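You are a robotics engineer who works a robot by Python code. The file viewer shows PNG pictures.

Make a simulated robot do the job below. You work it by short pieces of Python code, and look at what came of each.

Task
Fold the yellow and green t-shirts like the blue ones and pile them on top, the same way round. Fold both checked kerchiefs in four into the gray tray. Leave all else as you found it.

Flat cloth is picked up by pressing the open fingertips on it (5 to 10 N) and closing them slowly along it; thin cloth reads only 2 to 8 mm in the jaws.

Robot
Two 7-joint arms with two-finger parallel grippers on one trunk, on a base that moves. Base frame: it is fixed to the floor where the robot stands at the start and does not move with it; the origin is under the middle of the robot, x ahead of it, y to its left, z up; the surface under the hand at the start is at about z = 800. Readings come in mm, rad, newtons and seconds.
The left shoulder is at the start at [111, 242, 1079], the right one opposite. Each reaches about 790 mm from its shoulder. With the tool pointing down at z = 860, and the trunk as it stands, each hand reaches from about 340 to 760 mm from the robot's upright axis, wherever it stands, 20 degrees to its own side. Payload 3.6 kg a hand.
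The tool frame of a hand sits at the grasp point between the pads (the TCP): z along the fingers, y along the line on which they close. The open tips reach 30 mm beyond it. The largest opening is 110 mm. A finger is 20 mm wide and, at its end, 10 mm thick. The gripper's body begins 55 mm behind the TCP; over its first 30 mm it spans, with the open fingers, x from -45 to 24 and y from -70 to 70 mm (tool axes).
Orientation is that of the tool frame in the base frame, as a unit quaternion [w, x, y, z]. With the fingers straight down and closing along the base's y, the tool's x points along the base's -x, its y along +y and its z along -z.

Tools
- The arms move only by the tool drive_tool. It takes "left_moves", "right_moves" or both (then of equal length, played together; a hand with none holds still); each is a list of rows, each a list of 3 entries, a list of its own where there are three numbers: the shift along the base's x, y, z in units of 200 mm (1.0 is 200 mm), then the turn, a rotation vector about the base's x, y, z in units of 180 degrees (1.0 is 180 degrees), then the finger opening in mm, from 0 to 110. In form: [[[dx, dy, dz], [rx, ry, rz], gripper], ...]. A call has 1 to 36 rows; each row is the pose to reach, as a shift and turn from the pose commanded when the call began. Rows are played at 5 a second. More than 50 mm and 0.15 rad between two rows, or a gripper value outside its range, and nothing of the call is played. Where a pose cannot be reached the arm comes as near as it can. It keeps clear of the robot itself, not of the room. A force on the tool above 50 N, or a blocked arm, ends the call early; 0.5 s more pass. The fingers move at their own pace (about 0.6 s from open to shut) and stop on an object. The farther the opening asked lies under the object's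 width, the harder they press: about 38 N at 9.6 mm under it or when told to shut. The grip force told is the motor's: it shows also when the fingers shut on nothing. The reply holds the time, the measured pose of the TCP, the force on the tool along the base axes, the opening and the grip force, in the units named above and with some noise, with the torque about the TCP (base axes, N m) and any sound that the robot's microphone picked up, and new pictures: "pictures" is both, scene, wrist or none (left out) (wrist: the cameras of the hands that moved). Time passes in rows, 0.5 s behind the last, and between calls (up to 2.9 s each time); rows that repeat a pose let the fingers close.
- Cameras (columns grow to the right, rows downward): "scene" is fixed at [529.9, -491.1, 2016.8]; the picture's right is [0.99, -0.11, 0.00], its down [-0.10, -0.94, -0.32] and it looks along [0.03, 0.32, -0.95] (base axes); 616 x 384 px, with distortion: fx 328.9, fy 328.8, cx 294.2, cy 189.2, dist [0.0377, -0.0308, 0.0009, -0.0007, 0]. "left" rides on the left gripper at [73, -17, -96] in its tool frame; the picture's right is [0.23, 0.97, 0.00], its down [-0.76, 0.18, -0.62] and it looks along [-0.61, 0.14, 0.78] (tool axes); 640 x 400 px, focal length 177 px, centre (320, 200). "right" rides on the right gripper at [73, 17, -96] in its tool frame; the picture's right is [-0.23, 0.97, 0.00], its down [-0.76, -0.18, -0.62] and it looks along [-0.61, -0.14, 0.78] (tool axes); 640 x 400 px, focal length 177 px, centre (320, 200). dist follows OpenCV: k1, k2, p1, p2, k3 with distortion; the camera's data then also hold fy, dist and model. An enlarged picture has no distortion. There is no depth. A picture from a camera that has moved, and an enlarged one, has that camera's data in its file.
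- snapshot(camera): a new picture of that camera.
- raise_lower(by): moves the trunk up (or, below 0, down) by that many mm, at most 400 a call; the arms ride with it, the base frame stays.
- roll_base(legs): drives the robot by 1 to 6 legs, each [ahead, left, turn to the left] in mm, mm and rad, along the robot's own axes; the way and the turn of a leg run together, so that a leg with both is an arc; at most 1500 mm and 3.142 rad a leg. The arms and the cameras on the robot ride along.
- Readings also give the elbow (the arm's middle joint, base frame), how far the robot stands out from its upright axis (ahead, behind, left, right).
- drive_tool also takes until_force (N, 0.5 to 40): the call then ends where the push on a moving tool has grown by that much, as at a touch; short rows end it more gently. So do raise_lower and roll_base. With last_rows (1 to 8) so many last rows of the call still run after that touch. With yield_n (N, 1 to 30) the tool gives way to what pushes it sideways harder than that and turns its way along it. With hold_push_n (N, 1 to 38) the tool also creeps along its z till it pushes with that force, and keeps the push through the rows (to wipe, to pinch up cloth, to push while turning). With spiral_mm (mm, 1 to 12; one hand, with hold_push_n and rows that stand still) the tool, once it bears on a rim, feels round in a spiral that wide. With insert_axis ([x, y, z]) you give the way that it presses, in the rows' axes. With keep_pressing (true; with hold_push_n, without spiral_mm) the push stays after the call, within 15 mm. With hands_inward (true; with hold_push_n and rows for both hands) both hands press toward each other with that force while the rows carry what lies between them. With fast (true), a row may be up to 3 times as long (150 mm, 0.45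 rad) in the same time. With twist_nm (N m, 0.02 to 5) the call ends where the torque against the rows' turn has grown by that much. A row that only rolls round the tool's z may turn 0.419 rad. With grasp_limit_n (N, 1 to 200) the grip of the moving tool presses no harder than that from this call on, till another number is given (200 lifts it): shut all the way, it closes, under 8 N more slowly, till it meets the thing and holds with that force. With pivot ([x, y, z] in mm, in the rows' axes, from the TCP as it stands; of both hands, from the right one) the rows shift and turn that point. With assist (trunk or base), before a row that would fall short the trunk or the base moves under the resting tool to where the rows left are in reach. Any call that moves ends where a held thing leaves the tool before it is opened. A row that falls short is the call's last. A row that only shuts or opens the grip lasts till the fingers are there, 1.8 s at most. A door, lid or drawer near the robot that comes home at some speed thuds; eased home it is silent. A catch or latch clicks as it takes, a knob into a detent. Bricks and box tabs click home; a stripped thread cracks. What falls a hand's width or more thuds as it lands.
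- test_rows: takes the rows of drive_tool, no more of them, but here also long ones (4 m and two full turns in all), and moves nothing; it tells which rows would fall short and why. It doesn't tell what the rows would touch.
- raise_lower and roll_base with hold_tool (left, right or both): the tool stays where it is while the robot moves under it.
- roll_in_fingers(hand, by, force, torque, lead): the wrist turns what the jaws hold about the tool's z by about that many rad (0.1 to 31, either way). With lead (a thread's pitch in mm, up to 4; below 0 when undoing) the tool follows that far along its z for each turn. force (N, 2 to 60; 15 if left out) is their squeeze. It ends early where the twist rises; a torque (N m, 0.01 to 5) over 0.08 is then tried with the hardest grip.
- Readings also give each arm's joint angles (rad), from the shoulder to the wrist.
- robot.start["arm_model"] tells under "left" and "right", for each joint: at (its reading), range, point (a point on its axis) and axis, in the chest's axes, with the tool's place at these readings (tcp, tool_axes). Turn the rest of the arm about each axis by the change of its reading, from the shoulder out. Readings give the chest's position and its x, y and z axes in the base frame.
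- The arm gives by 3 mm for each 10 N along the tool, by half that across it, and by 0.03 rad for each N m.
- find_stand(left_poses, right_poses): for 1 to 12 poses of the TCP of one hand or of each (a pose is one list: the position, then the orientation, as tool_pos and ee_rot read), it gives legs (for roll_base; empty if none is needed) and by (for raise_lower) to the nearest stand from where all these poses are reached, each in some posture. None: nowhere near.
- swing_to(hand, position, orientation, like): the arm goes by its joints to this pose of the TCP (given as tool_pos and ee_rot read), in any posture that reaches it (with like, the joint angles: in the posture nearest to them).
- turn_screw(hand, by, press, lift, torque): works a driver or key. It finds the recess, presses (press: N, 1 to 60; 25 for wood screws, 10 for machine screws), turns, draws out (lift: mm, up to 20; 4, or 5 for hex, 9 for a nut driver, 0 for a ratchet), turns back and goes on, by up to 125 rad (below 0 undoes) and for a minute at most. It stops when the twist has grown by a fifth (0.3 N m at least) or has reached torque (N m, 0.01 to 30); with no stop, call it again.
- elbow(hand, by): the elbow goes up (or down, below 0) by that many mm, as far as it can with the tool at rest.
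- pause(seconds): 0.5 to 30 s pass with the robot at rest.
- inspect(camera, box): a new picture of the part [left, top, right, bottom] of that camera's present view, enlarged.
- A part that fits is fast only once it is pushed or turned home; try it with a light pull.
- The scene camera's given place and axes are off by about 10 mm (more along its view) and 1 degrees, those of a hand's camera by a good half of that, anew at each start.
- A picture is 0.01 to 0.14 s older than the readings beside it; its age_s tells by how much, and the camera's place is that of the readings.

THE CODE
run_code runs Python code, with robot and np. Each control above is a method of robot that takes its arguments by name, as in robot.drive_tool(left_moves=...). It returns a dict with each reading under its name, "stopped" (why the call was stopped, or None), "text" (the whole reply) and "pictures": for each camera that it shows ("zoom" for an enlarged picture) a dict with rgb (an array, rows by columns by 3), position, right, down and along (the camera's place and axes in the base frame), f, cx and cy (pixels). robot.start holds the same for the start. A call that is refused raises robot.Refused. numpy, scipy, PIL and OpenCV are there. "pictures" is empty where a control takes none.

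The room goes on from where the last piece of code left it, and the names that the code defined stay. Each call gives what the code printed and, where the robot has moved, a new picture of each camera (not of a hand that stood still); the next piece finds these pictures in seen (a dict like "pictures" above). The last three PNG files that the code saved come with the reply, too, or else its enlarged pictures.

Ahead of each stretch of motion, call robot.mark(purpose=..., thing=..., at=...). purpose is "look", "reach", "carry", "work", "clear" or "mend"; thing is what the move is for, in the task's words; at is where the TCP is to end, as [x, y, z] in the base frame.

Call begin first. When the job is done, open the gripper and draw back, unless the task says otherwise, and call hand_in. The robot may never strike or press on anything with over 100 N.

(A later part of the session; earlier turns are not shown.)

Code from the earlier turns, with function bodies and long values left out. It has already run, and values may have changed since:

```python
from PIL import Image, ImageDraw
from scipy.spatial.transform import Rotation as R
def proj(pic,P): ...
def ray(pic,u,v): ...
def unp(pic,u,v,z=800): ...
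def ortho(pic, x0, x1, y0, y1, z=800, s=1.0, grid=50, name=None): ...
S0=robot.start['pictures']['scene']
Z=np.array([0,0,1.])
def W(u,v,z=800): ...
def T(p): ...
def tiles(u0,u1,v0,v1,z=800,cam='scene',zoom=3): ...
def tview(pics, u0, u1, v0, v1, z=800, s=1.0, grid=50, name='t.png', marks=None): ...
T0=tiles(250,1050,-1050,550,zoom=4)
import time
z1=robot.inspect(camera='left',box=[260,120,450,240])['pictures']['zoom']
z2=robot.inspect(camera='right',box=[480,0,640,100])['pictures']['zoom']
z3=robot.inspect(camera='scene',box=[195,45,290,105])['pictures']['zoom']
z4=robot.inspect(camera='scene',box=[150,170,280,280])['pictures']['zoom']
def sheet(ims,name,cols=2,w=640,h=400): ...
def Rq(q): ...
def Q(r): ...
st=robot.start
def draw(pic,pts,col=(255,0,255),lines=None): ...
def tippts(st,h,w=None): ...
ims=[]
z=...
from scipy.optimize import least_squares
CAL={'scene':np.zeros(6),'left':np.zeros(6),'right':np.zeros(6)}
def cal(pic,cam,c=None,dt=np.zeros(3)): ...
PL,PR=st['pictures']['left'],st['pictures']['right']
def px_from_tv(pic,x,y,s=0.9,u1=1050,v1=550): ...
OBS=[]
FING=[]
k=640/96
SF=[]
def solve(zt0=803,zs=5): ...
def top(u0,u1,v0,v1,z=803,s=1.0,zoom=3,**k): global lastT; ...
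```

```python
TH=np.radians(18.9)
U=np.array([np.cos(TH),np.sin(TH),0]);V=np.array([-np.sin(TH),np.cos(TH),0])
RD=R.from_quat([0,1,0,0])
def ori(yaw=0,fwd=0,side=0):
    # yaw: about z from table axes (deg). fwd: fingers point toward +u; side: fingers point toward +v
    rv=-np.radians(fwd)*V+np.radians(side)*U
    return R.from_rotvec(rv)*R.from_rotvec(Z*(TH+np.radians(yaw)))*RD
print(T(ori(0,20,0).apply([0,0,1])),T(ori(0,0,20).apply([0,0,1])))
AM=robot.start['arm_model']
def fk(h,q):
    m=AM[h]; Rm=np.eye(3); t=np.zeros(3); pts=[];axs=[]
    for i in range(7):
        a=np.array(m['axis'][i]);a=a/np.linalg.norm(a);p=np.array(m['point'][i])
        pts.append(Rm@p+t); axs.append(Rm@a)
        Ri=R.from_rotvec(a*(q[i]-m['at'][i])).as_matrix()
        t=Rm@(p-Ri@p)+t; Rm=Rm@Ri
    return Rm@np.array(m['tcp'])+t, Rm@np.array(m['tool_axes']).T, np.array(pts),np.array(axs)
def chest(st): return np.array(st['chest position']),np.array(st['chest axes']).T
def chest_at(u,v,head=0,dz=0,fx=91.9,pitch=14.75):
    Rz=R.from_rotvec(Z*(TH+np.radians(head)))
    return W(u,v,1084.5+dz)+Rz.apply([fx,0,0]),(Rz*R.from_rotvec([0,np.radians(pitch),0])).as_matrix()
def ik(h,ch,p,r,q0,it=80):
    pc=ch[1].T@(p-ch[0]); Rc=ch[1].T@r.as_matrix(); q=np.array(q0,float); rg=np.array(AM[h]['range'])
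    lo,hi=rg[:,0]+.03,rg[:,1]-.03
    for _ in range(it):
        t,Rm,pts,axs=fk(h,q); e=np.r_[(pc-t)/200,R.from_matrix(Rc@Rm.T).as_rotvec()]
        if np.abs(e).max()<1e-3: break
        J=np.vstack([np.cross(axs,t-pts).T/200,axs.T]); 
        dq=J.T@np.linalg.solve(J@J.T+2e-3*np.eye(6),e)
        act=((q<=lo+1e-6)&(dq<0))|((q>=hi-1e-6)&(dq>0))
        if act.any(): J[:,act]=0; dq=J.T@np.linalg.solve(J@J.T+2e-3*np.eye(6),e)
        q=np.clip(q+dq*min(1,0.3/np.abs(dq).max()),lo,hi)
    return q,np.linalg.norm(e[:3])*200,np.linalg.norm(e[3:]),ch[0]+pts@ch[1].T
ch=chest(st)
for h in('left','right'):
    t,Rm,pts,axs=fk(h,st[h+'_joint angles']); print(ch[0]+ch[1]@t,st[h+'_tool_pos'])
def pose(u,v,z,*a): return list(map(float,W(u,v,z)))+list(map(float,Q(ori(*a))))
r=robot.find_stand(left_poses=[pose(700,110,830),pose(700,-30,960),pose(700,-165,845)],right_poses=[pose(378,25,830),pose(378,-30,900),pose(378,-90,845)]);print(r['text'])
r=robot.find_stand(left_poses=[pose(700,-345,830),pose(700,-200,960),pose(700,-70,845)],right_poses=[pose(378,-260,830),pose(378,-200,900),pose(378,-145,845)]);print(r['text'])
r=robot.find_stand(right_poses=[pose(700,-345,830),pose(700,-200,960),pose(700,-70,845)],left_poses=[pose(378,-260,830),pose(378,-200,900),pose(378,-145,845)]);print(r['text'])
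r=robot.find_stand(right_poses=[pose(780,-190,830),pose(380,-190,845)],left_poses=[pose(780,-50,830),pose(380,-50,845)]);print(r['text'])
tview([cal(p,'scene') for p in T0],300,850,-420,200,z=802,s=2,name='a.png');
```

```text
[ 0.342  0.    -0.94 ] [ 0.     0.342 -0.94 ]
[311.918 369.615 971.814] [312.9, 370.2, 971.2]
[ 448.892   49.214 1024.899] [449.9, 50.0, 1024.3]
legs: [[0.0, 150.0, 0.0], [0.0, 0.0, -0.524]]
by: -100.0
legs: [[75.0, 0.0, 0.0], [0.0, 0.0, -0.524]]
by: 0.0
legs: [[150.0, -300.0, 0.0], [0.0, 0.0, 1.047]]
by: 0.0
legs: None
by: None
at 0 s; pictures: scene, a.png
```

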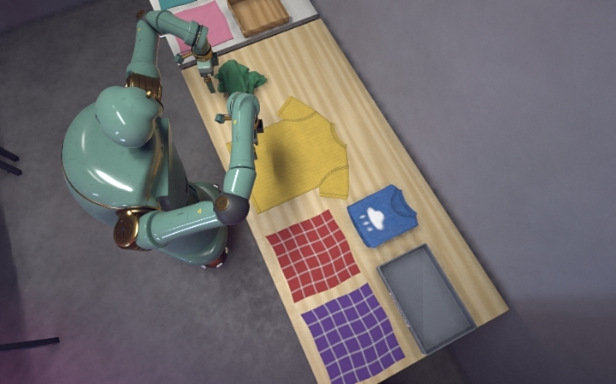

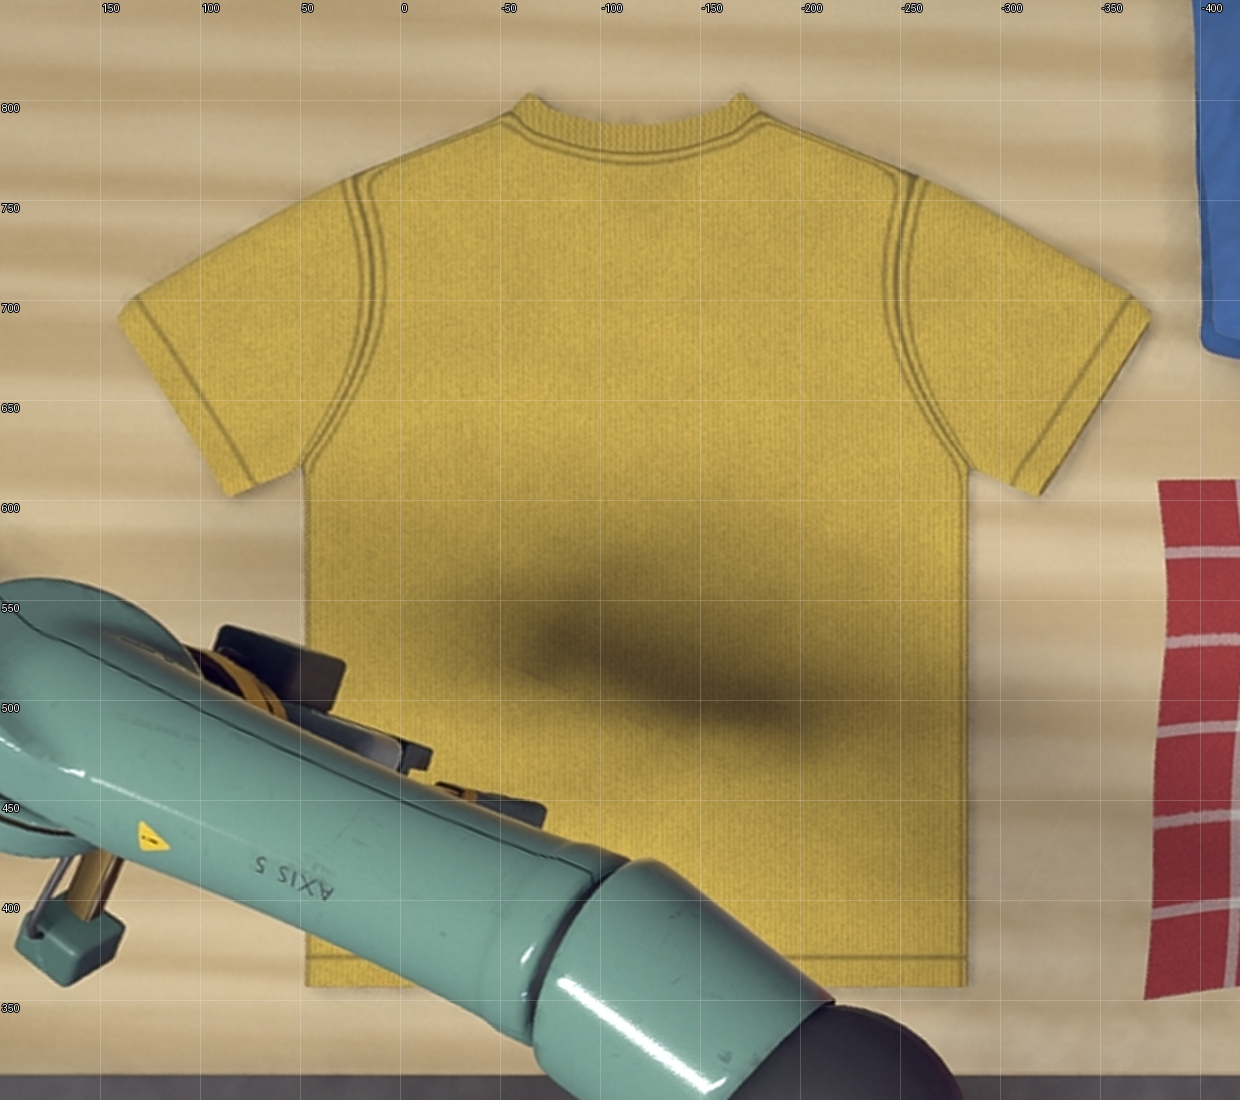

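```python
def standof(r,cur=(0,0,0)):
    if r.get('legs') is None: return None
    x,y,h=cur
    for a,l,t in r['legs']:
        x+=a*np.cos(h)-l*np.sin(h); y+=a*np.sin(h)+l*np.cos(h); h+=t
    return T([x,y,0])[:2].round(0),round(np.degrees(h-TH)),r['by']
for u in(750,800,850,900,950,1000):
    r=robot.find_stand(left_poses=[pose(u,100,830)]); print(u,standof(r))
for u in(700,750,800,850,900):
    r=robot.find_stand(left_poses=[pose(u,-30,830)],right_poses=[pose(u,-210,830)]); print('both',u,standof(r))
def rows_to(h,poses,st0,gr):
    p0=np.array(st0[h+'_tool_pos']);r0=Rq(st0[h+'_ee_rot'])
    return [[list(map(float,(p-p0)/200)),list(map(float,(r*r0.inv()).as_rotvec()/np.pi)),gr] for p,r in poses]
r=robot.test_rows(left_moves=rows_to('left',[(W(700,110,900),ori()),(W(700,110,830),ori()),(W(700,-30,950),ori()),(W(700,-165,845),ori())],st,40),right_moves=rows_to('right',[(W(378,25,900),ori()),(W(378,25,830),ori()),(W(378,-30,900),ori()),(W(378,-90,845),ori())],st,40));print(r)
```

```text
750 (array([142., -49.]), -19, 0.0)
800 (array([142., -49.]), -19, 0.0)
850 (array([142., -49.]), -34, 0.0)
900 (array([213., -73.]), -49, 100.0)
950 (array([213., -73.]), -49, 100.0)
1000 (array([215., 164.]), -79, 100.0)
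both 700 (array([142., -49.]), -4, 0.0)
both 750 (array([237.,  -2.]), -4, 100.0)
both 800 (array([237.,  -2.]), -4, 100.0)
both 850 None
both 900 None
{'stopped': None, 'text': 'left hand would fall short: row 3, 4 (row 3: joint 1, 2 at its end (1 is at the shoulder); short by 99.0 mm and 0.0 rad; the last pose is in reach with the trunk moved by -100.0 mm; with assist the robot looks for a place from which the rows are in reach)', 'left hand would fall short': 'row 3, 4 (row 3: joint 1, 2 at its end (1 is at the shoulder); short by 99.0 mm and 0.0 rad; the last pose is in reach with the trunk moved by -100.0 mm; with assist the robot looks for a place from which the rows are in reach)', 'pictures': {}}
at 0 s; pictures: scene
```

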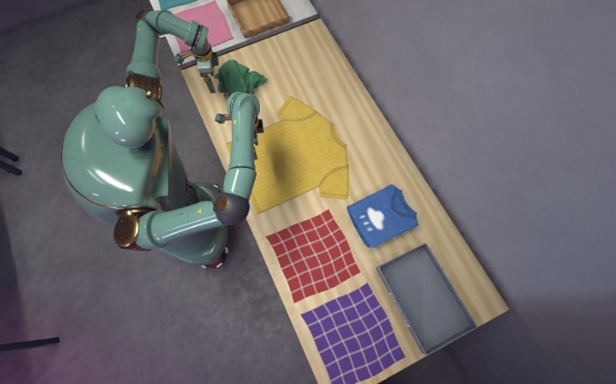

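```python
z=robot.inspect(camera='scene',box=[50,70,290,280])['pictures']['zoom']; z=cal(z,'scene')
I=Image.fromarray(z['rgb']); k=2; I=I.resize((I.size[0]*k,I.size[1]*k),Image.BICUBIC); D=ImageDraw.Draw(I)
for zz,col in((1084,'red'),(800,'yellow'),(400,'cyan'),(0,'white')):
    for x in(0,100,200,300):
        p=proj(z,np.array([x,0,zz]))*k; D.ellipse([p[0]-3,p[1]-3,p[0]+3,p[1]+3],outline=col); D.text((p[0]+4,p[1]),f'{x},{zz}',fill=col)
I.save('a.png')
z1=robot.inspect(camera='left',box=[150,0,340,60])['pictures']['zoom']
z2=robot.inspect(camera='right',box=[180,0,340,60])['pictures']['zoom']
sheet([z1,z2],'b.png')
```

```text
at 0 s; pictures: a.png, b.png
```

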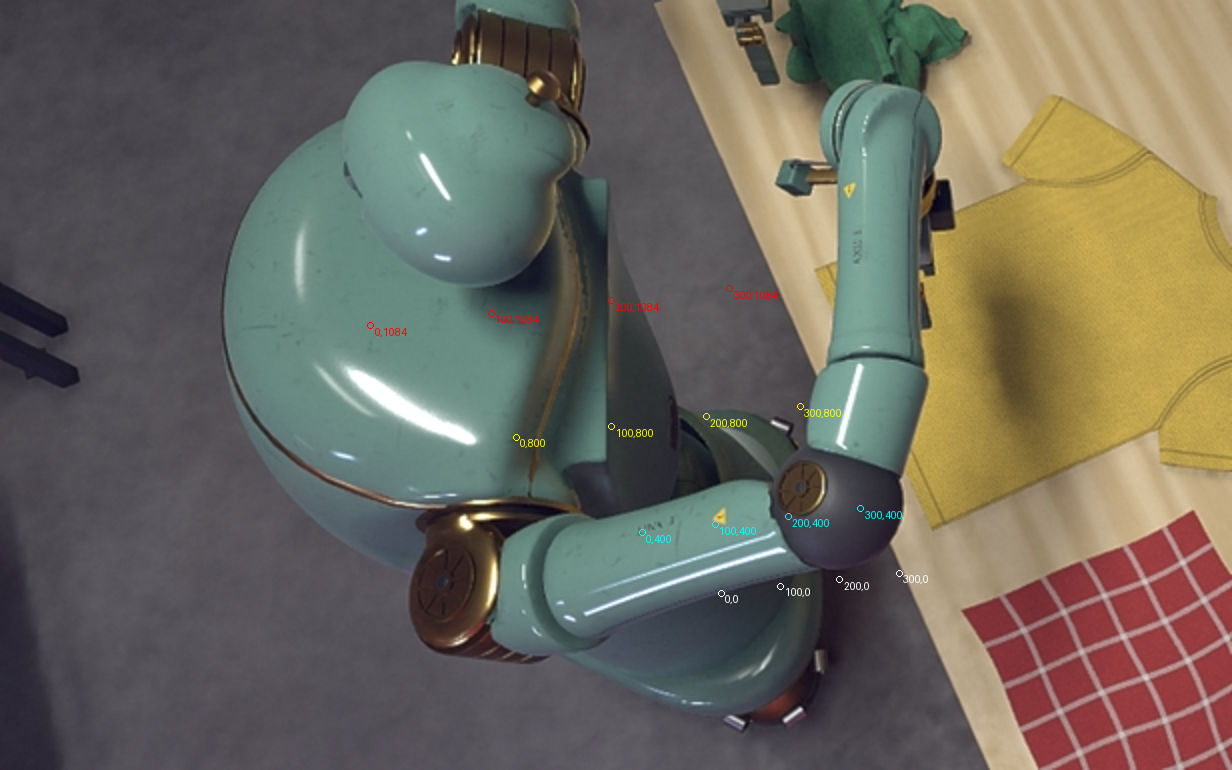

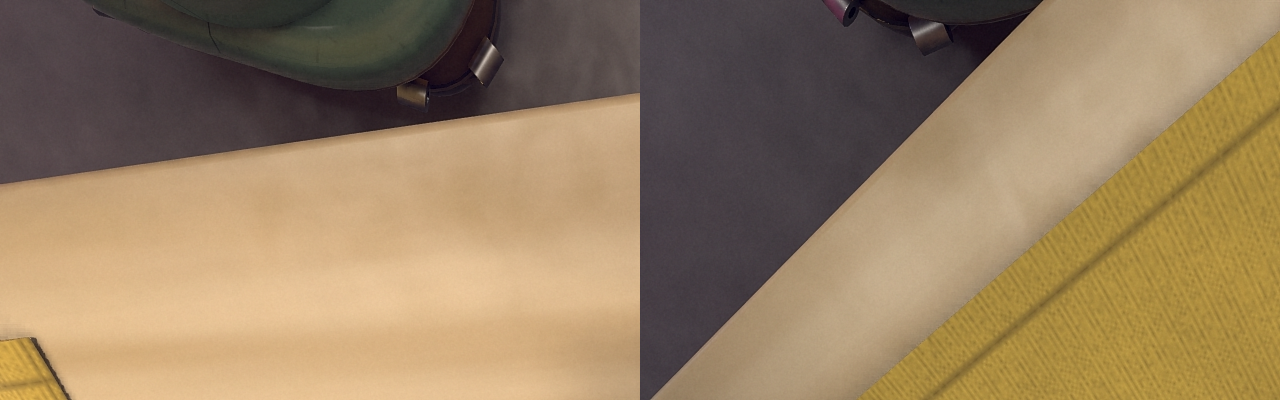

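```python
rng=np.random.default_rng(0)
def segd(a,b,c,d):
    t=np.linspace(0,1,12)[:,None]; return np.linalg.norm((a+(b-a)*t)[:,None]-(c+(d-c)*t)[None],axis=2).min()
def chest_clear(ch,P):
    # crude: box in chest axes
    q=(P-ch[0])@ch[1]; d=np.stack([q[:,0]-135,np.abs(q[:,1])-150,q[:,2]-150],1); return np.linalg.norm(np.maximum(d,0),axis=1).min()
def armpts(h,pts,p,r):
    t=np.linspace(0,1,6)[:,None]
    return np.vstack([pts[3]+(pts[5]-pts[3])*t,pts[5]+(p-pts[5])*t])
def path_ok(h,ch,poses,q0):
    q=q0;e=0;cl=1e9;out=[]
    for p,r in poses:
        q,ep,er,pts=ik(h,ch,p,r,q,40); e=max(e,ep+200*er); A=armpts(h,pts,p,r)
        cam=p+r.apply([73,0,-96])
        cl=min(cl,chest_clear(ch,A)-50,chest_clear(ch,cam[None])-25); out.append((q,A))
    return e,cl,out
def extent(head):
    a=np.radians(head); pts=np.array([[170,150],[120,240],[25,235],[175,0],[170,-150],[120,-240],[25,-235]]); return (pts@[np.cos(a),-np.sin(a)]).max()
qL=st['left_joint angles'];qR=st['right_joint angles']
LF=([(W(692,115,830),ori()),(W(692,-30,965),ori()),(W(692,-170,845),ori())],[(W(380,25,830),ori()),(W(380,-30,885),ori()),(W(380,-85,845),ori())])
RF=([(W(692,-351,830),ori()),(W(692,-206,965),ori()),(W(692,-66,845),ori())],[(W(380,-261,830),ori()),(W(380,-206,885),ori()),(W(380,-151,845),ori())])
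t0=time.time()
for nm,(A,B),vs in(('LF',LF,(-150,-75,0,75,150)),('RF',RF,(-375,-300,-225,-150,-75,0))):
  for head in(0,-15,-30,-45):
    u0=min(305-extent(head),110)
    s=''
    for v0 in vs:
        ch=chest_at(u0,v0,head); e1,c1,o1=path_ok('left',ch,A,qL); e2,c2,o2=path_ok('right',ch,B,qR)
        s+=f' | {v0}: {e1:.0f},{e2:.0f} c{c2:.0f}'
    print(nm,head,round(u0),s)
print(time.time()-t0)
```

```text
LF 0 110  | -150: 249,8 c-25 | -75: 281,0 c-25 | 0: 506,23 c-25 | 75: 582,68 c-25 | 150: 680,87 c-18
LF -15 102  | -150: 52,114 c-25 | -75: 126,13 c-25 | 0: 258,0 c-23 | 75: 292,0 c-5 | 150: 393,11 c14
LF -30 81  | -150: 0,209 c-15 | -75: 0,101 c-23 | 0: 59,14 c-25 | 75: 134,0 c5 | 150: 213,0 c41
LF -45 50  | -150: 0,258 c-39 | -75: 0,215 c-13 | 0: 0,123 c-15 | 75: 0,36 c1 | 150: 69,0 c52
RF 0 110  | -375: 226,72 c-18 | -300: 273,0 c-25 | -225: 367,0 c-25 | -150: 554,37 c-25 | -75: 551,74 c-25 | 0: 667,89 c-22
RF -15 102  | -375: 16,161 c-12 | -300: 86,80 c-29 | -225: 234,0 c-25 | -150: 290,0 c-21 | -75: 412,0 c-2 | 0: 547,10 c17
RF -30 81  | -375: 0,254 c-5 | -300: 0,159 c-25 | -225: 21,71 c-25 | -150: 94,0 c-23 | -75: 171,0 c14 | 0: 252,0 c50
RF -45 50  | -375: 0,314 c-50 | -300: 0,225 c-50 | -225: 0,157 c-13 | -150: 0,82 c-9 | -75: 31,8 c15 | 0: 105,0 c66
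1.4764494895935059
at 0 s; pictures: none, as the robot has not moved
```

```python
ch0=(np.array([91.9,0,1084.5]),R.from_rotvec([0,np.radians(14.75),0]).as_matrix())
qRm=np.array(qR)*[-1,1,-1,1,-1,-1,-1]
print(AM['left']['range'][0],AM['right']['range'][0])
def seeds(h,n=6):
    rg=np.array(AM[h]['range']); return [AM[h]['at']]+[rng.uniform(rg[:,0],rg[:,1]) for _ in range(n)]
def best(h,ch,p,r,n=6):
    b=None
    for q0 in seeds(h,n):
        q,ep,er,pts=ik(h,ch,p,r,q0,50)
        if b is None or ep+200*er<b[0]: b=(ep+200*er,q,pts)
        if b[0]<1: break
    return b
for z in(830,960):
  print('z',z,'   y=',list(range(500,-301,-100)))
  for x in range(750,249,-50):
    s=''
    for y in range(500,-301,-100):
        q,ep,er,pts=ik('left',ch0,np.array([x,y,z]),RD,qL,80); b=best('left',ch0,np.array([x,y,z]),RD,5)
        s+=f'{ep+200*er:5.0f}/{b[0]:<4.0f}'
    print(x,s)
```

```text
[-1.15192, 2.96706] [-1.15192, 2.96706]
z 830    y= [500, 400, 300, 200, 100, 0, -100, -200, -300]
750   112/107    99/64    112/51    151/48    210/59    285/114   368/169   632/224   741/272 
700    62/49     47/13     63/0     106/0     169/8     250/45    340/93    599/185   706/256 
650    17/0       0/0      15/0      63/0     132/0     274/0     401/42    577/120   674/215 
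600     0/0       0/0       0/0      24/0      99/0     248/63    384/4     562/103   573/214 
550     0/0       0/0       0/0       0/0      71/0     168/0     315/229   559/67    571/153 
500     0/0       0/0       0/0       0/0      49/0     147/0     277/0     516/68    568/148 
450     0/0       0/0       0/0       0/0      34/0     134/0     288/0     444/26    580/220 
400     0/0       0/0       0/0       0/0      26/0     129/0     420/0     434/221   576/165 
350     0/0       0/0       0/0       0/0      27/0     129/0     383/0     467/25    640/131 
300     0/0       0/0      45/45     49/49     43/6     239/0     360/0     490/32    614/155 
code7:33: RuntimeWarning: divide by zero encountered in scalar divide
  q=np.clip(q+dq*min(1,0.3/np.abs(dq).max()),lo,hi)
250     0/0      32/32     91/91     97/97     87/44    180/0     360/360   482/233   606/160 
z 960    y= [500, 400, 300, 200, 100, 0, -100, -200, -300]
750    99/99     84/82     96/50    134/54    193/65    358/108   508/129   630/195   698/270 
700    50/50     33/20     47/0     173/0     258/10    321/41    472/125   567/227   670/289 
650     1/0       0/0       0/0     148/0     213/0     268/11    406/58    526/127   649/233 
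600     0/0       0/0       0/0       6/0     180/87    189/0     400/4     499/88    633/198 
550     0/0       0/0       0/0       0/0     167/0     229/0     348/0     522/93    653/559 
500     0/0       0/0       0/0       0/0     110/56    151/146   363/0     501/54    629/160 
450     0/0       0/0       0/0       0/0      15/15    199/0     347/0     480/25    603/169 
400     0/0       0/0       0/0       0/0      13/0     177/0     331/0     453/17    564/205 
350     0/0       0/0       0/0       0/0       7/0     168/0     311/0     431/29    551/137 
300     0/0       0/0      42/42     47/46     26/26    168/0     314/0     439/42    561/253 
250     0/0      29/29     87/87     95/96     76/42    186/0     313/0     460/64    575/154
at 0 s; pictures: none, as the robot has not moved
```

```python
def mir(q): return np.array(q)*[1,1,-1,1,-1,-1,-1]
print(fk('left',mir(qR))[0],fk('right',qR)[0])
def ik(h,ch,p,r,q0,it=60,ns=0.05):
    pc=ch[1].T@(p-ch[0]); Rc=ch[1].T@r.as_matrix(); q=np.array(q0,float); rg=np.array(AM[h]['range'])
    lo,hi=rg[:,0]+.03,rg[:,1]-.03; mid=(lo+hi)/2; hw=(hi-lo)/2
    for i in range(it):
        t,Rm,pts,axs=fk(h,q); e=np.r_[(pc-t)/200,R.from_matrix(Rc@Rm.T).as_rotvec()]
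        if np.abs(e).max()<2e-3 and (i>12 or not ns): break
        J=np.vstack([np.cross(axs,t-pts).T/200,axs.T])
        g=-ns*((q-mid)/hw)**5*3*(i<12)
        def step(J,g):
            Ji=J.T@np.linalg.inv(J@J.T+2e-3*np.eye(6)); return Ji@e+g-Ji@(J@g)
        dq=step(J,g)
        act=((q<=lo+1e-6)&(dq<0))|((q>=hi-1e-6)&(dq>0))
        if act.any(): J[:,act]=0; g=g*~act; dq=step(J,g)
        q=np.clip(q+dq*min(1,0.3/(np.abs(dq).max()+1e-9)),lo,hi)
    return q,np.linalg.norm(e[:3])*200,np.linalg.norm(e[3:]),ch[0]+pts@ch[1].T
qLm=mir(qR)
for z in(830,960):
  print('z',z,'   y=',list(range(500,-301,-100)))
  for x in range(750,249,-50):
    s=''
    for y in range(500,-301,-100):
        q,ep,er,pts=ik('left',ch0,np.array([x,y,z]),RD,qLm); s+=f'{ep+200*er:6.0f}'
    print(x,s)
for p in([550,240,830],[400,240,830],[350,100,830],[600,0,830]):
    q,ep,er,pts=ik('left',ch0,np.array(p),RD,qLm); print(p,q,pts[3].round())
for nm,(A,B),vs in(('LF',LF,(-150,-75,0,75,150,225)),('RF',RF,(-375,-300,-225,-150,-75,0))):
  for head in(0,-15,-30,-45,-60):
    u0=min(305-extent(head),110)
    s=''
    for v0 in vs:
        ch=chest_at(u0,v0,head); e1,c1,o1=path_ok('left',ch,A,qLm); e2,c2,o2=path_ok('right',ch,B,qR)
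        s+=f' | {v0}: {e1:.0f},{e2:.0f} c{c2:.0f}'
    print(nm,head,round(u0),s)
```

```text
[228.496 587.005 373.531] [360.403  49.243  33.303]
z 830    y= [500, 400, 300, 200, 100, 0, -100, -200, -300]
750    217   207   216   338   463   662   628   582   717
700    209   195   246   367   547   356   359   476   841
650    195   189     0     8   327   396   492   467   839
600    174     0     0    49    90   437   530   634   605
550    185     0     0    87   141   477   567   881   981
500      0     0    16   112   215   515   777   876   982
450     93     1    27   128   233   366   775   876   978
400     42    95    31   320   246   352   783   881   980
350      0     1   149   130   236   345   454   889   987
300      0     7   121   274   238   345   478   899   998
250      0    39   133   235   249   570   671   593  1009
z 960    y= [500, 400, 300, 200, 100, 0, -100, -200, -300]
750    230   231   280   389   546   149   510   743   460
700    214   234   300   438    14   429   451   888  1001
650    205   219   322     7   399   470   764   884   977
600    198     0     0   147    89   645   390   870   966
550    189   236     0   140   537   636   755   859   959
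500    147   211    15   112   530   642   749   853   953
450    113   177   255   396   232   645   749   851   953
400     97   150   250   269   481   349   754   855   960
350    103   131   183   267   476   344   766   864   968
300      0   129   172   272   240   347   455   878   977
250      0   157   186   280   489   588   463   570   989
[550, 240, 830] [ 2.279 -0.371  2.536  1.54   0.705  1.174  2.058] [ 388.  144. 1188.]
[400, 240, 830] [ 2.453 -0.371  2.536  2.257  1.17   1.074  1.312] [ 365.  144. 1234.]
[350, 100, 830] [ 2.396 -0.371  2.536  2.483  1.227  1.46   0.862] [ 374.  144. 1219.]
[600, 0, 830] [ 1.387 -0.371  2.536  0.065  2.832 -1.425  1.385] [369. 144. 932.]
LF 0 110  | -150: 137,8 c-25 | -75: 199,0 c-25 | 0: 292,23 c-25 | 75: 703,68 c-25 | 150: 693,87 c-18 | 225: 759,93 c25
LF -15 102  | -150: 110,113 c-25 | -75: 146,13 c-25 | 0: 115,0 c-23 | 75: 88,0 c-5 | 150: 153,11 c14 | 225: 570,17 c33
LF -30 81  | -150: 344,209 c-37 | -75: 268,96 c-23 | 0: 63,14 c-25 | 75: 139,0 c5 | 150: 59,0 c41 | 225: 136,0 c77
LF -45 50  | -150: 135,269 c-26 | -75: 231,209 c-8 | 0: 337,118 c-15 | 75: 249,37 c1 | 150: 11,0 c52 | 225: 61,0 c104
LF -60 37  | -150: 0,296 c-50 | -75: 117,270 c-50 | 0: 121,192 c-50 | 75: 208,132 c9 | 150: 148,79 c31 | 225: 221,27 c73
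RF 0 110  | -375: 467,73 c-18 | -300: 496,0 c-25 | -225: 570,0 c-25 | -150: 647,37 c-25 | -75: 798,74 c-25 | 0: 1042,89 c-22
RF -15 102  | -375: 97,182 c-12 | -300: 473,79 c-29 | -225: 443,0 c-25 | -150: 459,0 c-21 | -75: 513,0 c-2 | 0: 534,10 c17
RF -30 81  | -375: 0,216 c-47 | -300: 31,153 c-25 | -225: 58,79 c-25 | -150: 63,0 c-23 | -75: 436,0 c14 | 0: 405,0 c50
RF -45 50  | -375: 107,326 c-50 | -300: 0,291 c-5 | -225: 0,176 c-7 | -150: 0,103 c-9 | -75: 8,8 c15 | 0: 365,0 c66
RF -60 37  | -375: 134,336 c-50 | -300: 123,300 c-50 | -225: 113,228 c-50 | -150: 0,213 c6 | -75: 0,118 c21 | 0: 0,57 c45
at 0 s; pictures: none, as the robot has not moved
```

```python
import itertools
Mm=np.diag([1,-1,1]); qt=np.array([1.0,.5,-.7,1.2,.6,.8,.4])
tR,RR,pR,_=fk('right',qt)
res=[]
for s in itertools.product([1,-1],repeat=7):
    t,Rm,p,_=fk('left',qt*s); res.append((np.linalg.norm(t-Mm@tR)+100*np.linalg.norm(Rm-Mm@RR@Mm),s))
res.sort(); print(res[:3]); SG=np.array(res[0][1])
def mir(q): return np.array(q)*SG
qLm=mir(qR); print(qLm)
for z in(830,960):
  print('z',z,'   y=',list(range(500,-301,-100)))
  for x in range(750,249,-50):
    s=''
    for y in range(500,-301,-100):
        q,ep,er,pts=ik('left',ch0,np.array([x,y,z]),RD,qLm); s+=f'{ep+200*er:6.0f}'
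    print(x,s)
for p in([550,240,830],[400,240,830],[350,100,830],[600,0,830]):
    q,ep,er,pts=ik('left',ch0,np.array(p),RD,qLm); print(p,q,pts[3].round())
for nm,(A,B),vs in(('LF',LF,(-150,-75,0,75,150,225)),('RF',RF,(-375,-300,-225,-150,-75,0))):
  for head in(0,-15,-30,-45,-60):
    u0=min(305-extent(head),110)
    s=''
    for v0 in vs:
        ch=chest_at(u0,v0,head); e1,c1,o1=path_ok('left',ch,A,qLm); e2,c2,o2=path_ok('right',ch,B,qR)
        s+=f' | {v0}: {e1:.0f},{e2:.0f} c{c2:.0f}'
    print(nm,head,round(u0),s)
```

```text
[(np.float64(0.31616824013609934), (1, 1, 1, 1, 1, 1, 1)), (np.float64(110.44079641792564), (1, 1, 1, 1, 1, 1, -1)), (np.float64(154.2483251705121), (1, -1, -1, 1, -1, 1, 1))]
[ 2.222  0.072 -1.588  1.564 -1.801  1.934 -2.286]
z 830    y= [500, 400, 300, 200, 100, 0, -100, -200, -300]
750    203   138    94    79    69    88   130   190   267
700    127   144    61    42    29    42    85   153   233
650    169   103    48     0     0     0    43   119   205
600     80    58     0     0     0     0     4    88   197
550     68    82     0     0     0     0     0    64   165
500     61     0     0     0     0     0     0    40   156
450     61     0     0     0     0     0     0    25   133
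400     33     1     0     0     0     0     0    16   156
350     30     0     0     0     0     0     0    19   156
300     25     0    45    49     6     0     0    30   141
250     20    33    91    97    44     0     0    49   186
z 960    y= [500, 400, 300, 200, 100, 0, -100, -200, -300]
750    172   193   102    83    79    93   129   193   268
700    173   170   119    51    41    51    85   158   241
650    212    82    71    33     4    10    43   116   216
600    228    59    49     0     0     0     5    88   195
550    221   191     0     0     0     0     0    61   177
500     95   170     0     0     0     0     0    40   155
450    112    29     0     0     0     0     0    25   133
400    128    36     0     0     0     0     0    18   162
350    100    16     0     0     0     0     0    20   140
300    107    22    42    46     4     0     0    31   176
250     96    61    90    96    42     0     0    47   203
[550, 240, 830] [ 1.943  0.766 -1.923  1.684 -1.966  1.536 -2.696] [ 354.  438. 1098.]
[400, 240, 830] [ 1.935  1.05  -1.924  2.314 -2.186  1.603 -2.348] [ 290.  499. 1089.]
[350, 100, 830] [ 1.913  0.533 -1.891  2.356 -2.183  1.578 -1.779] [ 393.  376. 1095.]
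[600, 0, 830] [ 1.861  0.023 -1.863  1.046 -1.866  1.595 -2.618] [ 423.  221. 1082.]
LF 0 110  | -150: 0,8 c-25 | -75: 0,0 c-25 | 0: 48,23 c-25 | 75: 122,68 c-25 | 150: 212,87 c-18 | 225: 306,93 c25
LF -15 102  | -150: 0,113 c-25 | -75: 0,13 c-25 | 0: 0,0 c-23 | 75: 18,0 c-5 | 150: 84,11 c14 | 225: 153,17 c33
LF -30 81  | -150: 0,209 c-37 | -75: 0,96 c-23 | 0: 0,14 c-25 | 75: 0,0 c5 | 150: 20,0 c41 | 225: 83,0 c77
LF -45 50  | -150: 5,269 c-26 | -75: 0,209 c-8 | 0: 0,118 c-15 | 75: 0,37 c1 | 150: 0,0 c52 | 225: 30,0 c104
LF -60 37  | -150: 41,296 c-50 | -75: 1,270 c-50 | 0: 0,192 c-50 | 75: 0,132 c9 | 150: 0,79 c31 | 225: 0,27 c73
RF 0 110  | -375: 0,73 c-18 | -300: 0,0 c-25 | -225: 10,0 c-25 | -150: 81,37 c-25 | -75: 163,74 c-25 | 0: 234,89 c-22
RF -15 102  | -375: 0,182 c-12 | -300: 0,79 c-29 | -225: 0,0 c-25 | -150: 0,0 c-21 | -75: 45,0 c-2 | 0: 114,10 c17
RF -30 81  | -375: 0,216 c-47 | -300: 0,153 c-25 | -225: 0,79 c-25 | -150: 0,0 c-23 | -75: 0,0 c14 | 0: 47,0 c50
RF -45 50  | -375: 34,326 c-50 | -300: 0,291 c-5 | -225: 0,176 c-7 | -150: 0,103 c-9 | -75: 0,8 c15 | 0: 0,0 c66
RF -60 37  | -375: 58,336 c-50 | -300: 26,300 c-50 | -225: 0,228 c-50 | -150: 0,213 c6 | -75: 0,118 c21 | 0: 0,57 c45
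at 0 s; pictures: none, as the robot has not moved
```

```python
ims=[]
for cam,box in(('right',[525,0,625,62]),('left',[275,165,375,228]),('left',[330,122,430,185]),('left',[130,85,194,125])):
    z=robot.inspect(camera=cam,box=box)['pictures']['zoom']; im=z['rgb'].astype(float); im=np.clip((im/255)**0.7*255*1.1,0,255).astype(np.uint8); ims.append(im)
sheet(ims,'a.png',w=800,h=500)
qLB=[1.94,0.77,-1.92,1.68,1.18,-1.54,0.45]
ch=chest(st)
for p,r in [(W(690,105,930),ori()),(W(690,105,830),ori()),(W(690,-30,950),ori(0,10)),(W(690,-150,850),ori(0,15)),(W(690,-150,850),ori(0,25,15)),(W(690,-150,850),ori(0,30,30))]:
    q,ep,er,pts=ik('left',ch,p,r,qLB); print(q,round(ep),round(er,3),pts[3].round())
q,ep,er,pts=ik('left',ch,W(690,105,930),ori(),qLB)
for t in np.linspace(0,1,9):
    tt,Rm,pts,_=fk('left',np.array(qL)*(1-t)+q*t); print(T(ch[0]+ch[1]@tt).round(),(ch[1]@Rm)[:,2])
```

```text
[ 1.972  0.768 -1.682  1.28   2.302 -1.938  1.467] 0 0.0 [ 353.  437. 1112.]
[ 1.747  0.764 -1.633  1.268  2.082 -1.732  1.369] 0 0.0 [ 355.  436. 1058.]
[ 1.972  0.469 -1.633  1.209  2.128 -1.861  1.659] 0 0.0 [ 399.  357. 1120.]
[ 1.74   0.081 -1.563  0.818  1.775 -1.663  1.598] 0 0.0 [ 423.  238. 1052.]
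[ 1.73  -0.065 -1.629  0.715  1.617 -1.836  1.735] 0 0.0 [ 418.  192. 1048.]
[ 1.667 -0.371 -1.635  0.131  1.387 -1.828  1.525] 3 0.011 [ 390.  108. 1034.]
[415. 249. 972.] [-0.007 -0.003 -1.   ]
[442. 245. 956.] [-0.025 -0.177 -0.984]
[472. 229. 936.] [-0.041 -0.329 -0.943]
[502. 201. 916.] [-0.067 -0.437 -0.897]
[533. 163. 900.] [-0.104 -0.485 -0.868]
[564. 124. 889.] [-0.137 -0.464 -0.875]
[597.  95. 886.] [-0.142 -0.374 -0.916]
[638.  86. 896.] [-0.098 -0.217 -0.971]
[690. 105. 930.] [-0. -0. -1.]
at 0 s; pictures: a.png
```

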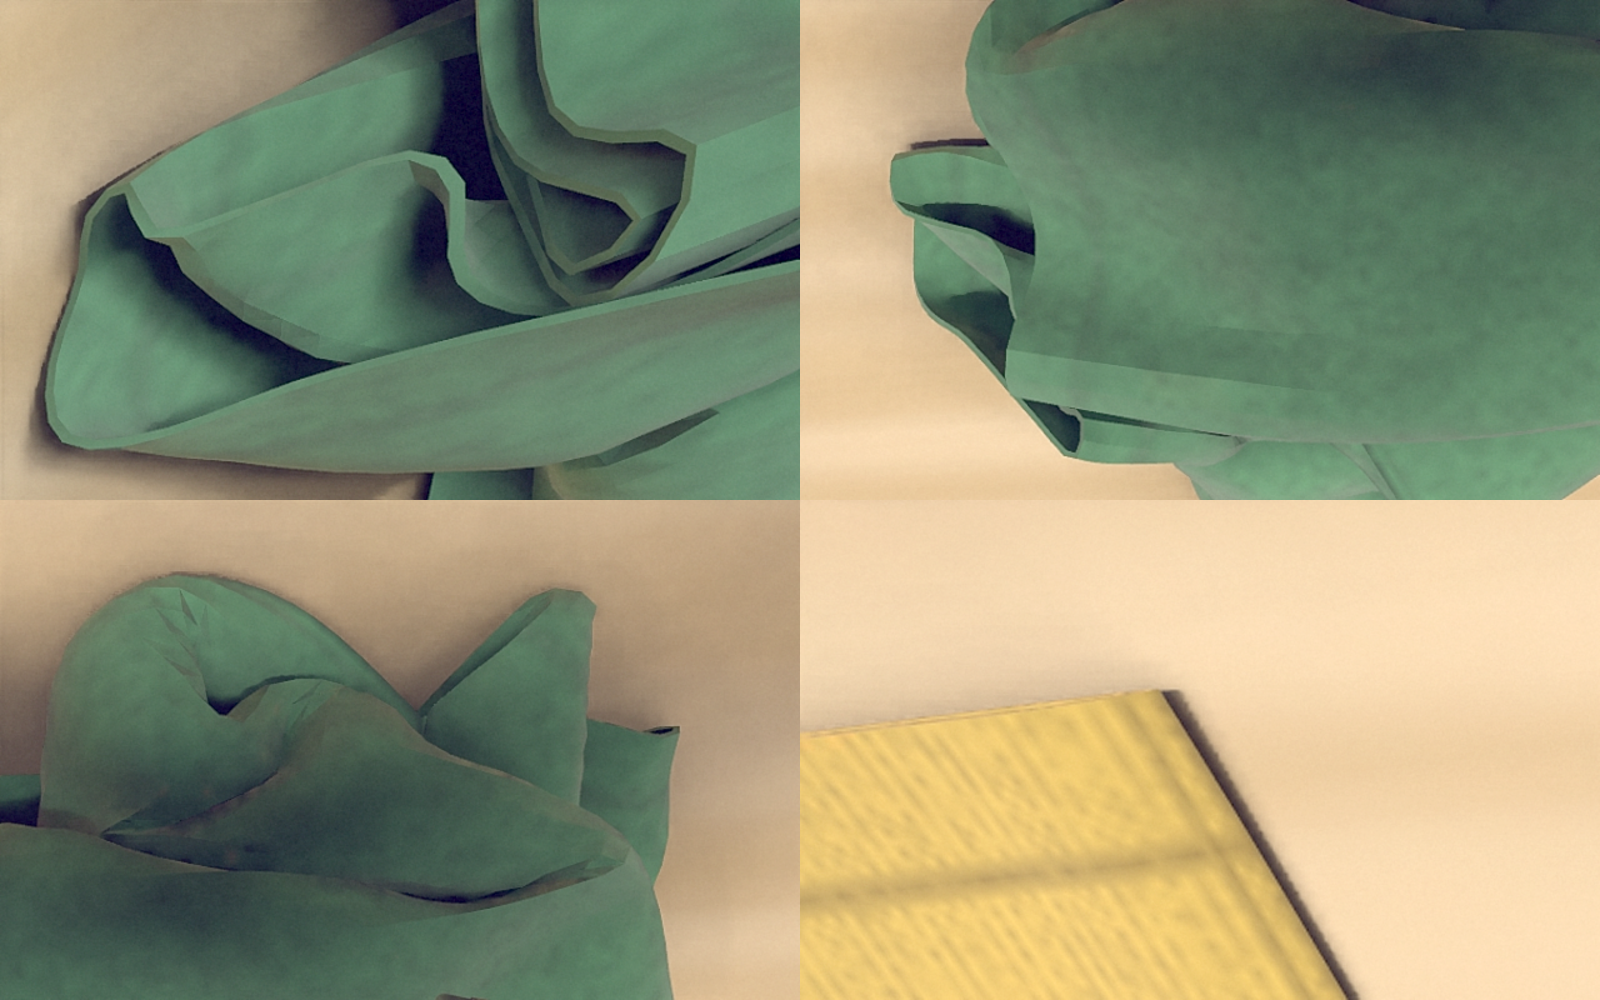

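```python
from scipy.interpolate import PchipInterpolator, CubicSpline
from scipy.spatial.transform import Slerp
ST=dict(robot.start); LOG=[]
def upd(r,show=True):
    for k,v in r.items():
        if k not in('pictures','text'): ST[k]=v
    LOG.append(r)
    if show:
        if r.get('stopped'): print('STOPPED:',r['stopped'])
        extra=[l for l in r['text'].split('\n') if not any(l.startswith(k) for k in('time_s','left_','right_','trunk travel','robot x','stands out','chest '))]
        for h in('left','right'):
            if h+'_tool_pos' in r:
                print(h[0],T(r[h+'_tool_pos']).round(1),'F',T(r[h+'_ft_force']).round(1),'open',r[h+'_opening'],'g',r[h+'_grip_force'],'q',np.round(r[h+'_joint angles'],2))
        if extra: print(extra)
    return r
def cur(h): return np.array(ST[h+'_tool_pos']),Rq(ST[h+'_ee_rot'])
GR={'left':110,'right':110}
def mkrows(h,L,base=None):
    p0,r0=base or cur(h)
    return [[[float(x) for x in (p-p0)/200],[float(x) for x in (r*r0.inv()).as_rotvec()/np.pi],float(np.clip(g,0,110))] for p,r,g in L]
def drive(left=None,right=None,test=False,show=True,**kw):
    a={}
    if left: a['left_moves']=mkrows('left',left)
    if right: a['right_moves']=mkrows('right',right)
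    if test:
        r=robot.test_rows(**a); print('test:',r['text']); return r
    r=robot.drive_tool(**a,**kw)
    if left: GR['left']=left[-1][2]
    if right: GR['right']=right[-1][2]
    return upd(r,show)
def curve(h,keys,ts=None,start=None):
    # smooth curve through keys [(p,r,g)], from the present pose; returns f(s), s in 0..1
    K=[start or (*cur(h),GR[h])]+list(keys)
    P=np.array([k[0] for k in K])
    if ts is None:
        d=np.array([max(np.linalg.norm(K[i+1][0]-K[i][0]),330*(K[i+1][1]*K[i][1].inv()).magnitude(),1) for i in range(len(K)-1)]); ts=np.r_[0,np.cumsum(d)]/d.sum()
    else: ts=np.r_[0,ts]
    fp=PchipInterpolator(ts,P); sl=Slerp(ts,R.concatenate([k[1] for k in K])); G=[k[2] for k in K]
    return lambda s:(fp(s),sl(float(np.clip(s,0,1))),float(np.interp(s,ts,G)))
def ease(n,a=0.25):
    t=(np.arange(n)+.5)/n; v=np.minimum(1,np.minimum(t,1-t)/a+0.25); return np.cumsum(v)/v.sum()
def sample(fs,step=35,rstep=0.13,nmin=2):
    for n in range(nmin,200):
        ss=ease(n); out=[[f(s) for s in ss] for f in fs]; ok=True
        for f,L in zip(fs,out):
            A=[f(0)]+L
            if any(np.linalg.norm(A[i+1][0]-A[i][0])>step or (A[i+1][1]*A[i][1].inv()).magnitude()>rstep for i in range(n)): ok=False;break
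        if ok: return out
def plan(left=None,right=None,step=35,ts=None,rstep=0.13):
    hs=[(h,k) for h,k in(('left',left),('right',right)) if k]
    out=sample([curve(h,k,ts) for h,k in hs],step,rstep); return {h:o for (h,_),o in zip(hs,out)}
def play(pl,test=False,**kw):
    n=len(next(iter(pl.values())))
    if test:
        idx=np.unique(np.linspace(0,n-1,min(n,36)).round().astype(int)); return drive(**{h:[L[i] for i in idx] for h,L in pl.items()},test=True)
    k=int(np.ceil(n/36)); m=int(np.ceil(n/k))
    for i in range(0,n,m):
        r=drive(**{h:L[i:i+m] for h,L in pl.items()},show=(i+m>=n),**kw)
        if r['stopped']: print('STOPPED',r['text']); break
    return r
def go(left=None,right=None,step=35,ts=None,test=False,rstep=0.13,**kw): return play(plan(left,right,step,ts,rstep),test,**kw)
def mark(p,thing,at): robot.mark(purpose=p,thing=thing,at=[float(x) for x in at])
def hv(h,u0,u1,v0,v1,z=803,s=2,name='h.png',**k):
    return tview([cal(robot.snapshot(camera=h)['pictures'][h],h)],u0,u1,v0,v1,z,s,name=name,**k)

mark('reach','yellow t-shirt',W(685,100,845))
q,ep,er,pts=ik('left',chest(ST),W(670,105,975),ori(),qLB)
r=upd(robot.swing_to(hand='left',position=[float(x) for x in W(670,105,975)],orientation=[float(x) for x in Q(ori())],like=[float(x) for x in q]))
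pl=plan(left=[(W(683,100,900),ori(),50),(W(683,100,848),ori(),40)],right=[(W(385,22,900),ori(),50),(W(380,22,848),ori(),40)],ts=[0.7,1])
play(pl,test=True)
```

```text
l [669.9 105.  974.7] F [-0.2 -0.3  0. ] open 110.0 g 0.1 q [ 2.09  0.8  -1.72  1.37  2.42 -2.02  1.57]
r [ 441.8  -98.7 1024.2] F [-0.2  0.1  0. ] open 110.0 g 0.1 q [ 2.22  0.07 -1.59  1.56 -1.8   1.93 -2.29]
test: every row is in reach
at 5 s; pictures: scene, left
```

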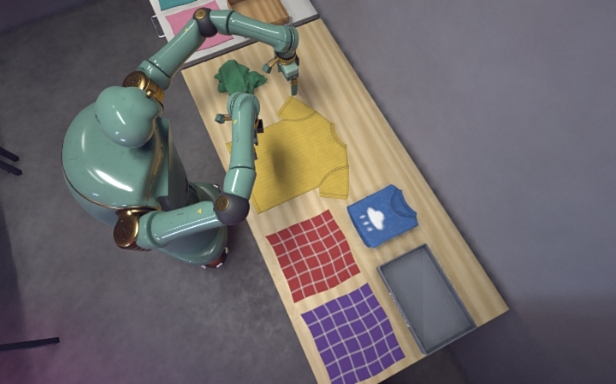

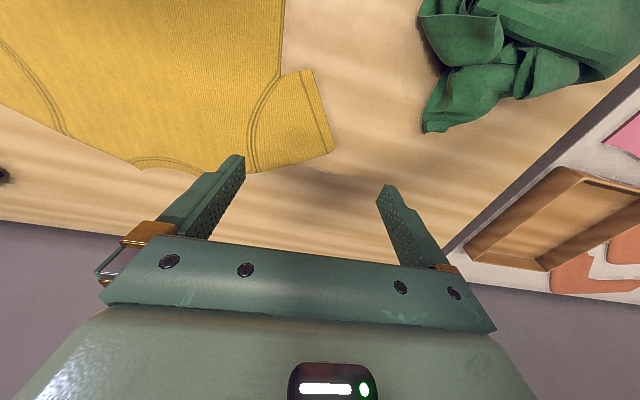

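```python
hv('left',450,850,-200,450,s=1.6,name='a.png')
z=robot.inspect(camera='left',box=[400,0,640,150])['pictures']['zoom']; G1=cal(z,'left')
pl=plan(left=[(W(683,104,900),ori(),50),(W(683,104,846),ori(),40)],right=[(W(385,22,900),ori(),50),(W(380,22,846),ori(),40)],ts=[0.7,1])
r=play(pl)
def handcrop(hs=('left','right'),box=(220,110,420,235),name='h.png',extra=()):
    ims=[robot.inspect(camera=h,box=list(box))['pictures']['zoom'] for h in hs]; sheet(list(ims)+list(extra),name)
handcrop(extra=[G1])
```

```text
l [682.8 103.9 846.4] F [-0.  -0.4 -0.1] open 40.0 g 0.0 q [ 1.82  0.79 -1.69  1.33  2.12 -1.73  1.41]
r [379.3  22.  846.8] F [-0.4 -0.1 -0.2] open 40.0 g 0.1 q [ 1.91 -0.26 -1.76  1.62 -1.99  1.62 -2.1 ]
["left joints allow a turn about the tool's z of: [4.538, -1.745]", "right joints allow a turn about the tool's z of: [5.585, -0.873]"]
at 8 s; pictures: scene, right, left, a.png, h.png
```

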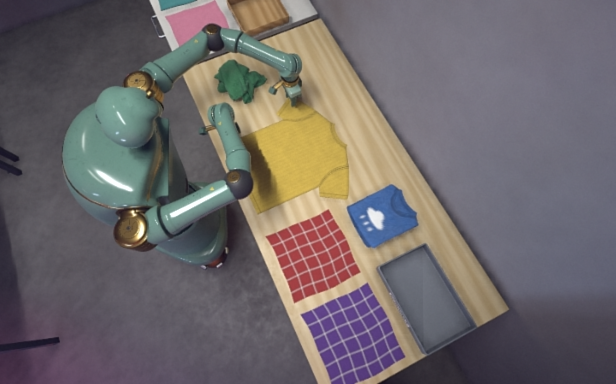

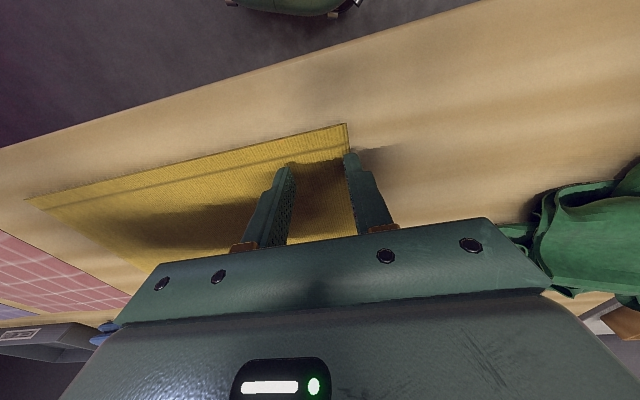

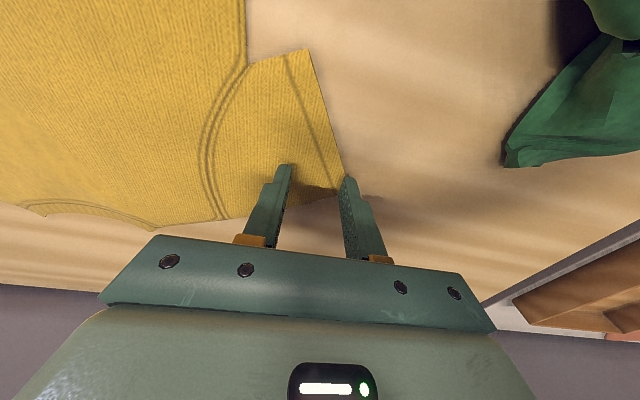

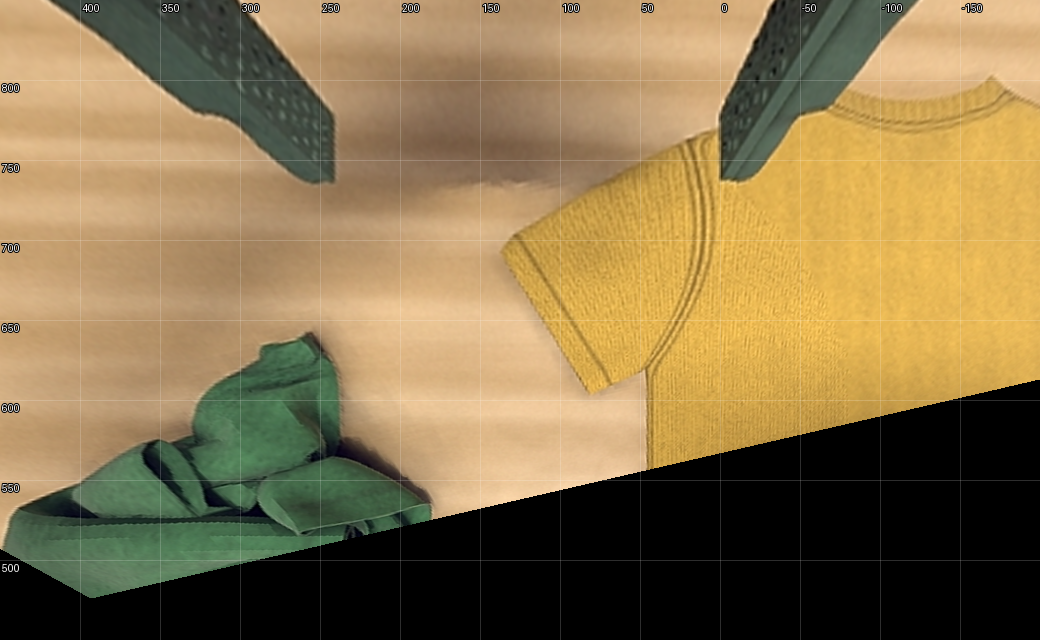

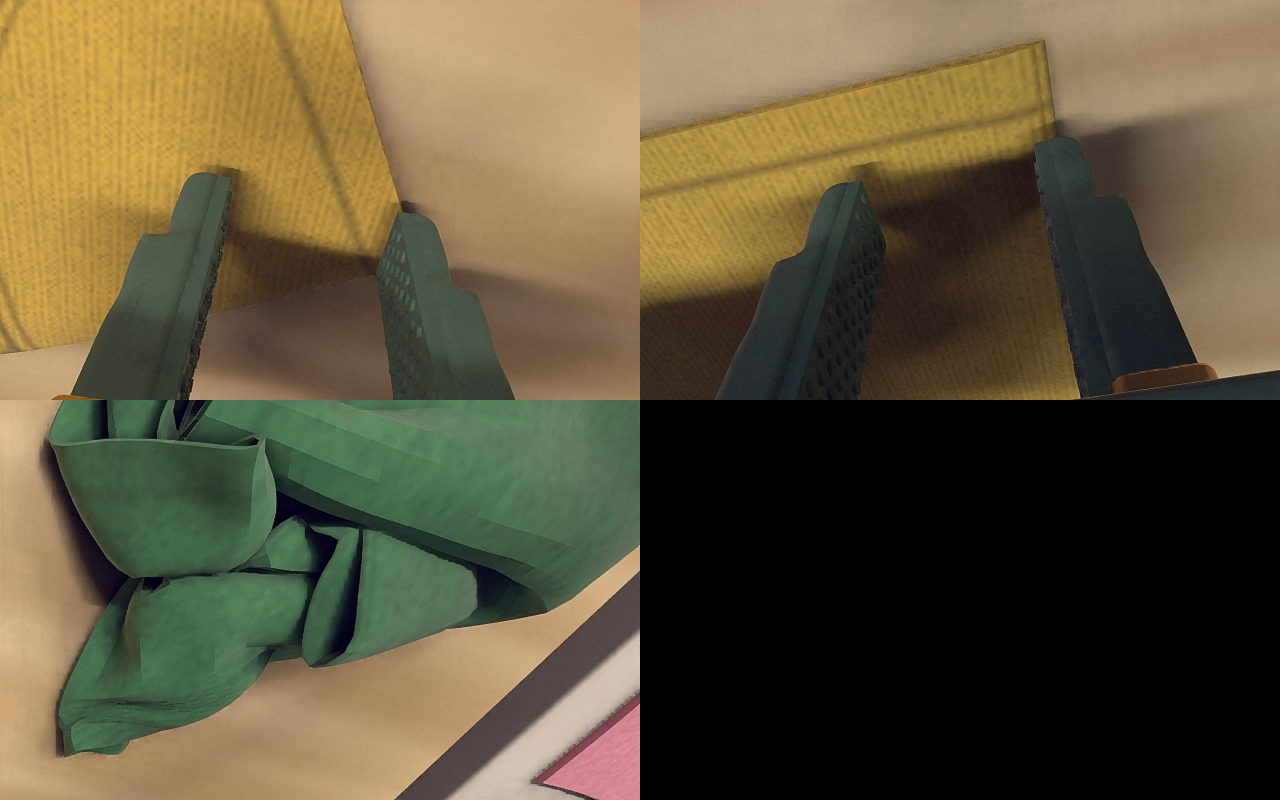

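```python
L=[(W(683,97,841),ori(),40)]+[(W(683,97,838),ori(),40)]*5
Rr=[(W(380,18,841),ori(),40)]+[(W(380,18,838),ori(),40)]*5
r=drive(left=L,right=Rr,hold_push_n=7)
handcrop()
```

```text
l [682.8  96.6 829.8] F [-0.1  0.3  6.4] open 40.0 g 0.1 q [ 1.78  0.76 -1.69  1.3   2.1  -1.7   1.39]
r [380.2  18.1 830.4] F [-0.4 -0.9  9. ] open 40.0 g 0.0 q [ 1.88 -0.26 -1.79  1.62 -2.01  1.59 -2.08]
["left joints allow a turn about the tool's z of: [4.538, -1.745]", "right joints allow a turn about the tool's z of: [5.411, -0.873]"]
at 10 s; pictures: scene, right, left, h.png
```

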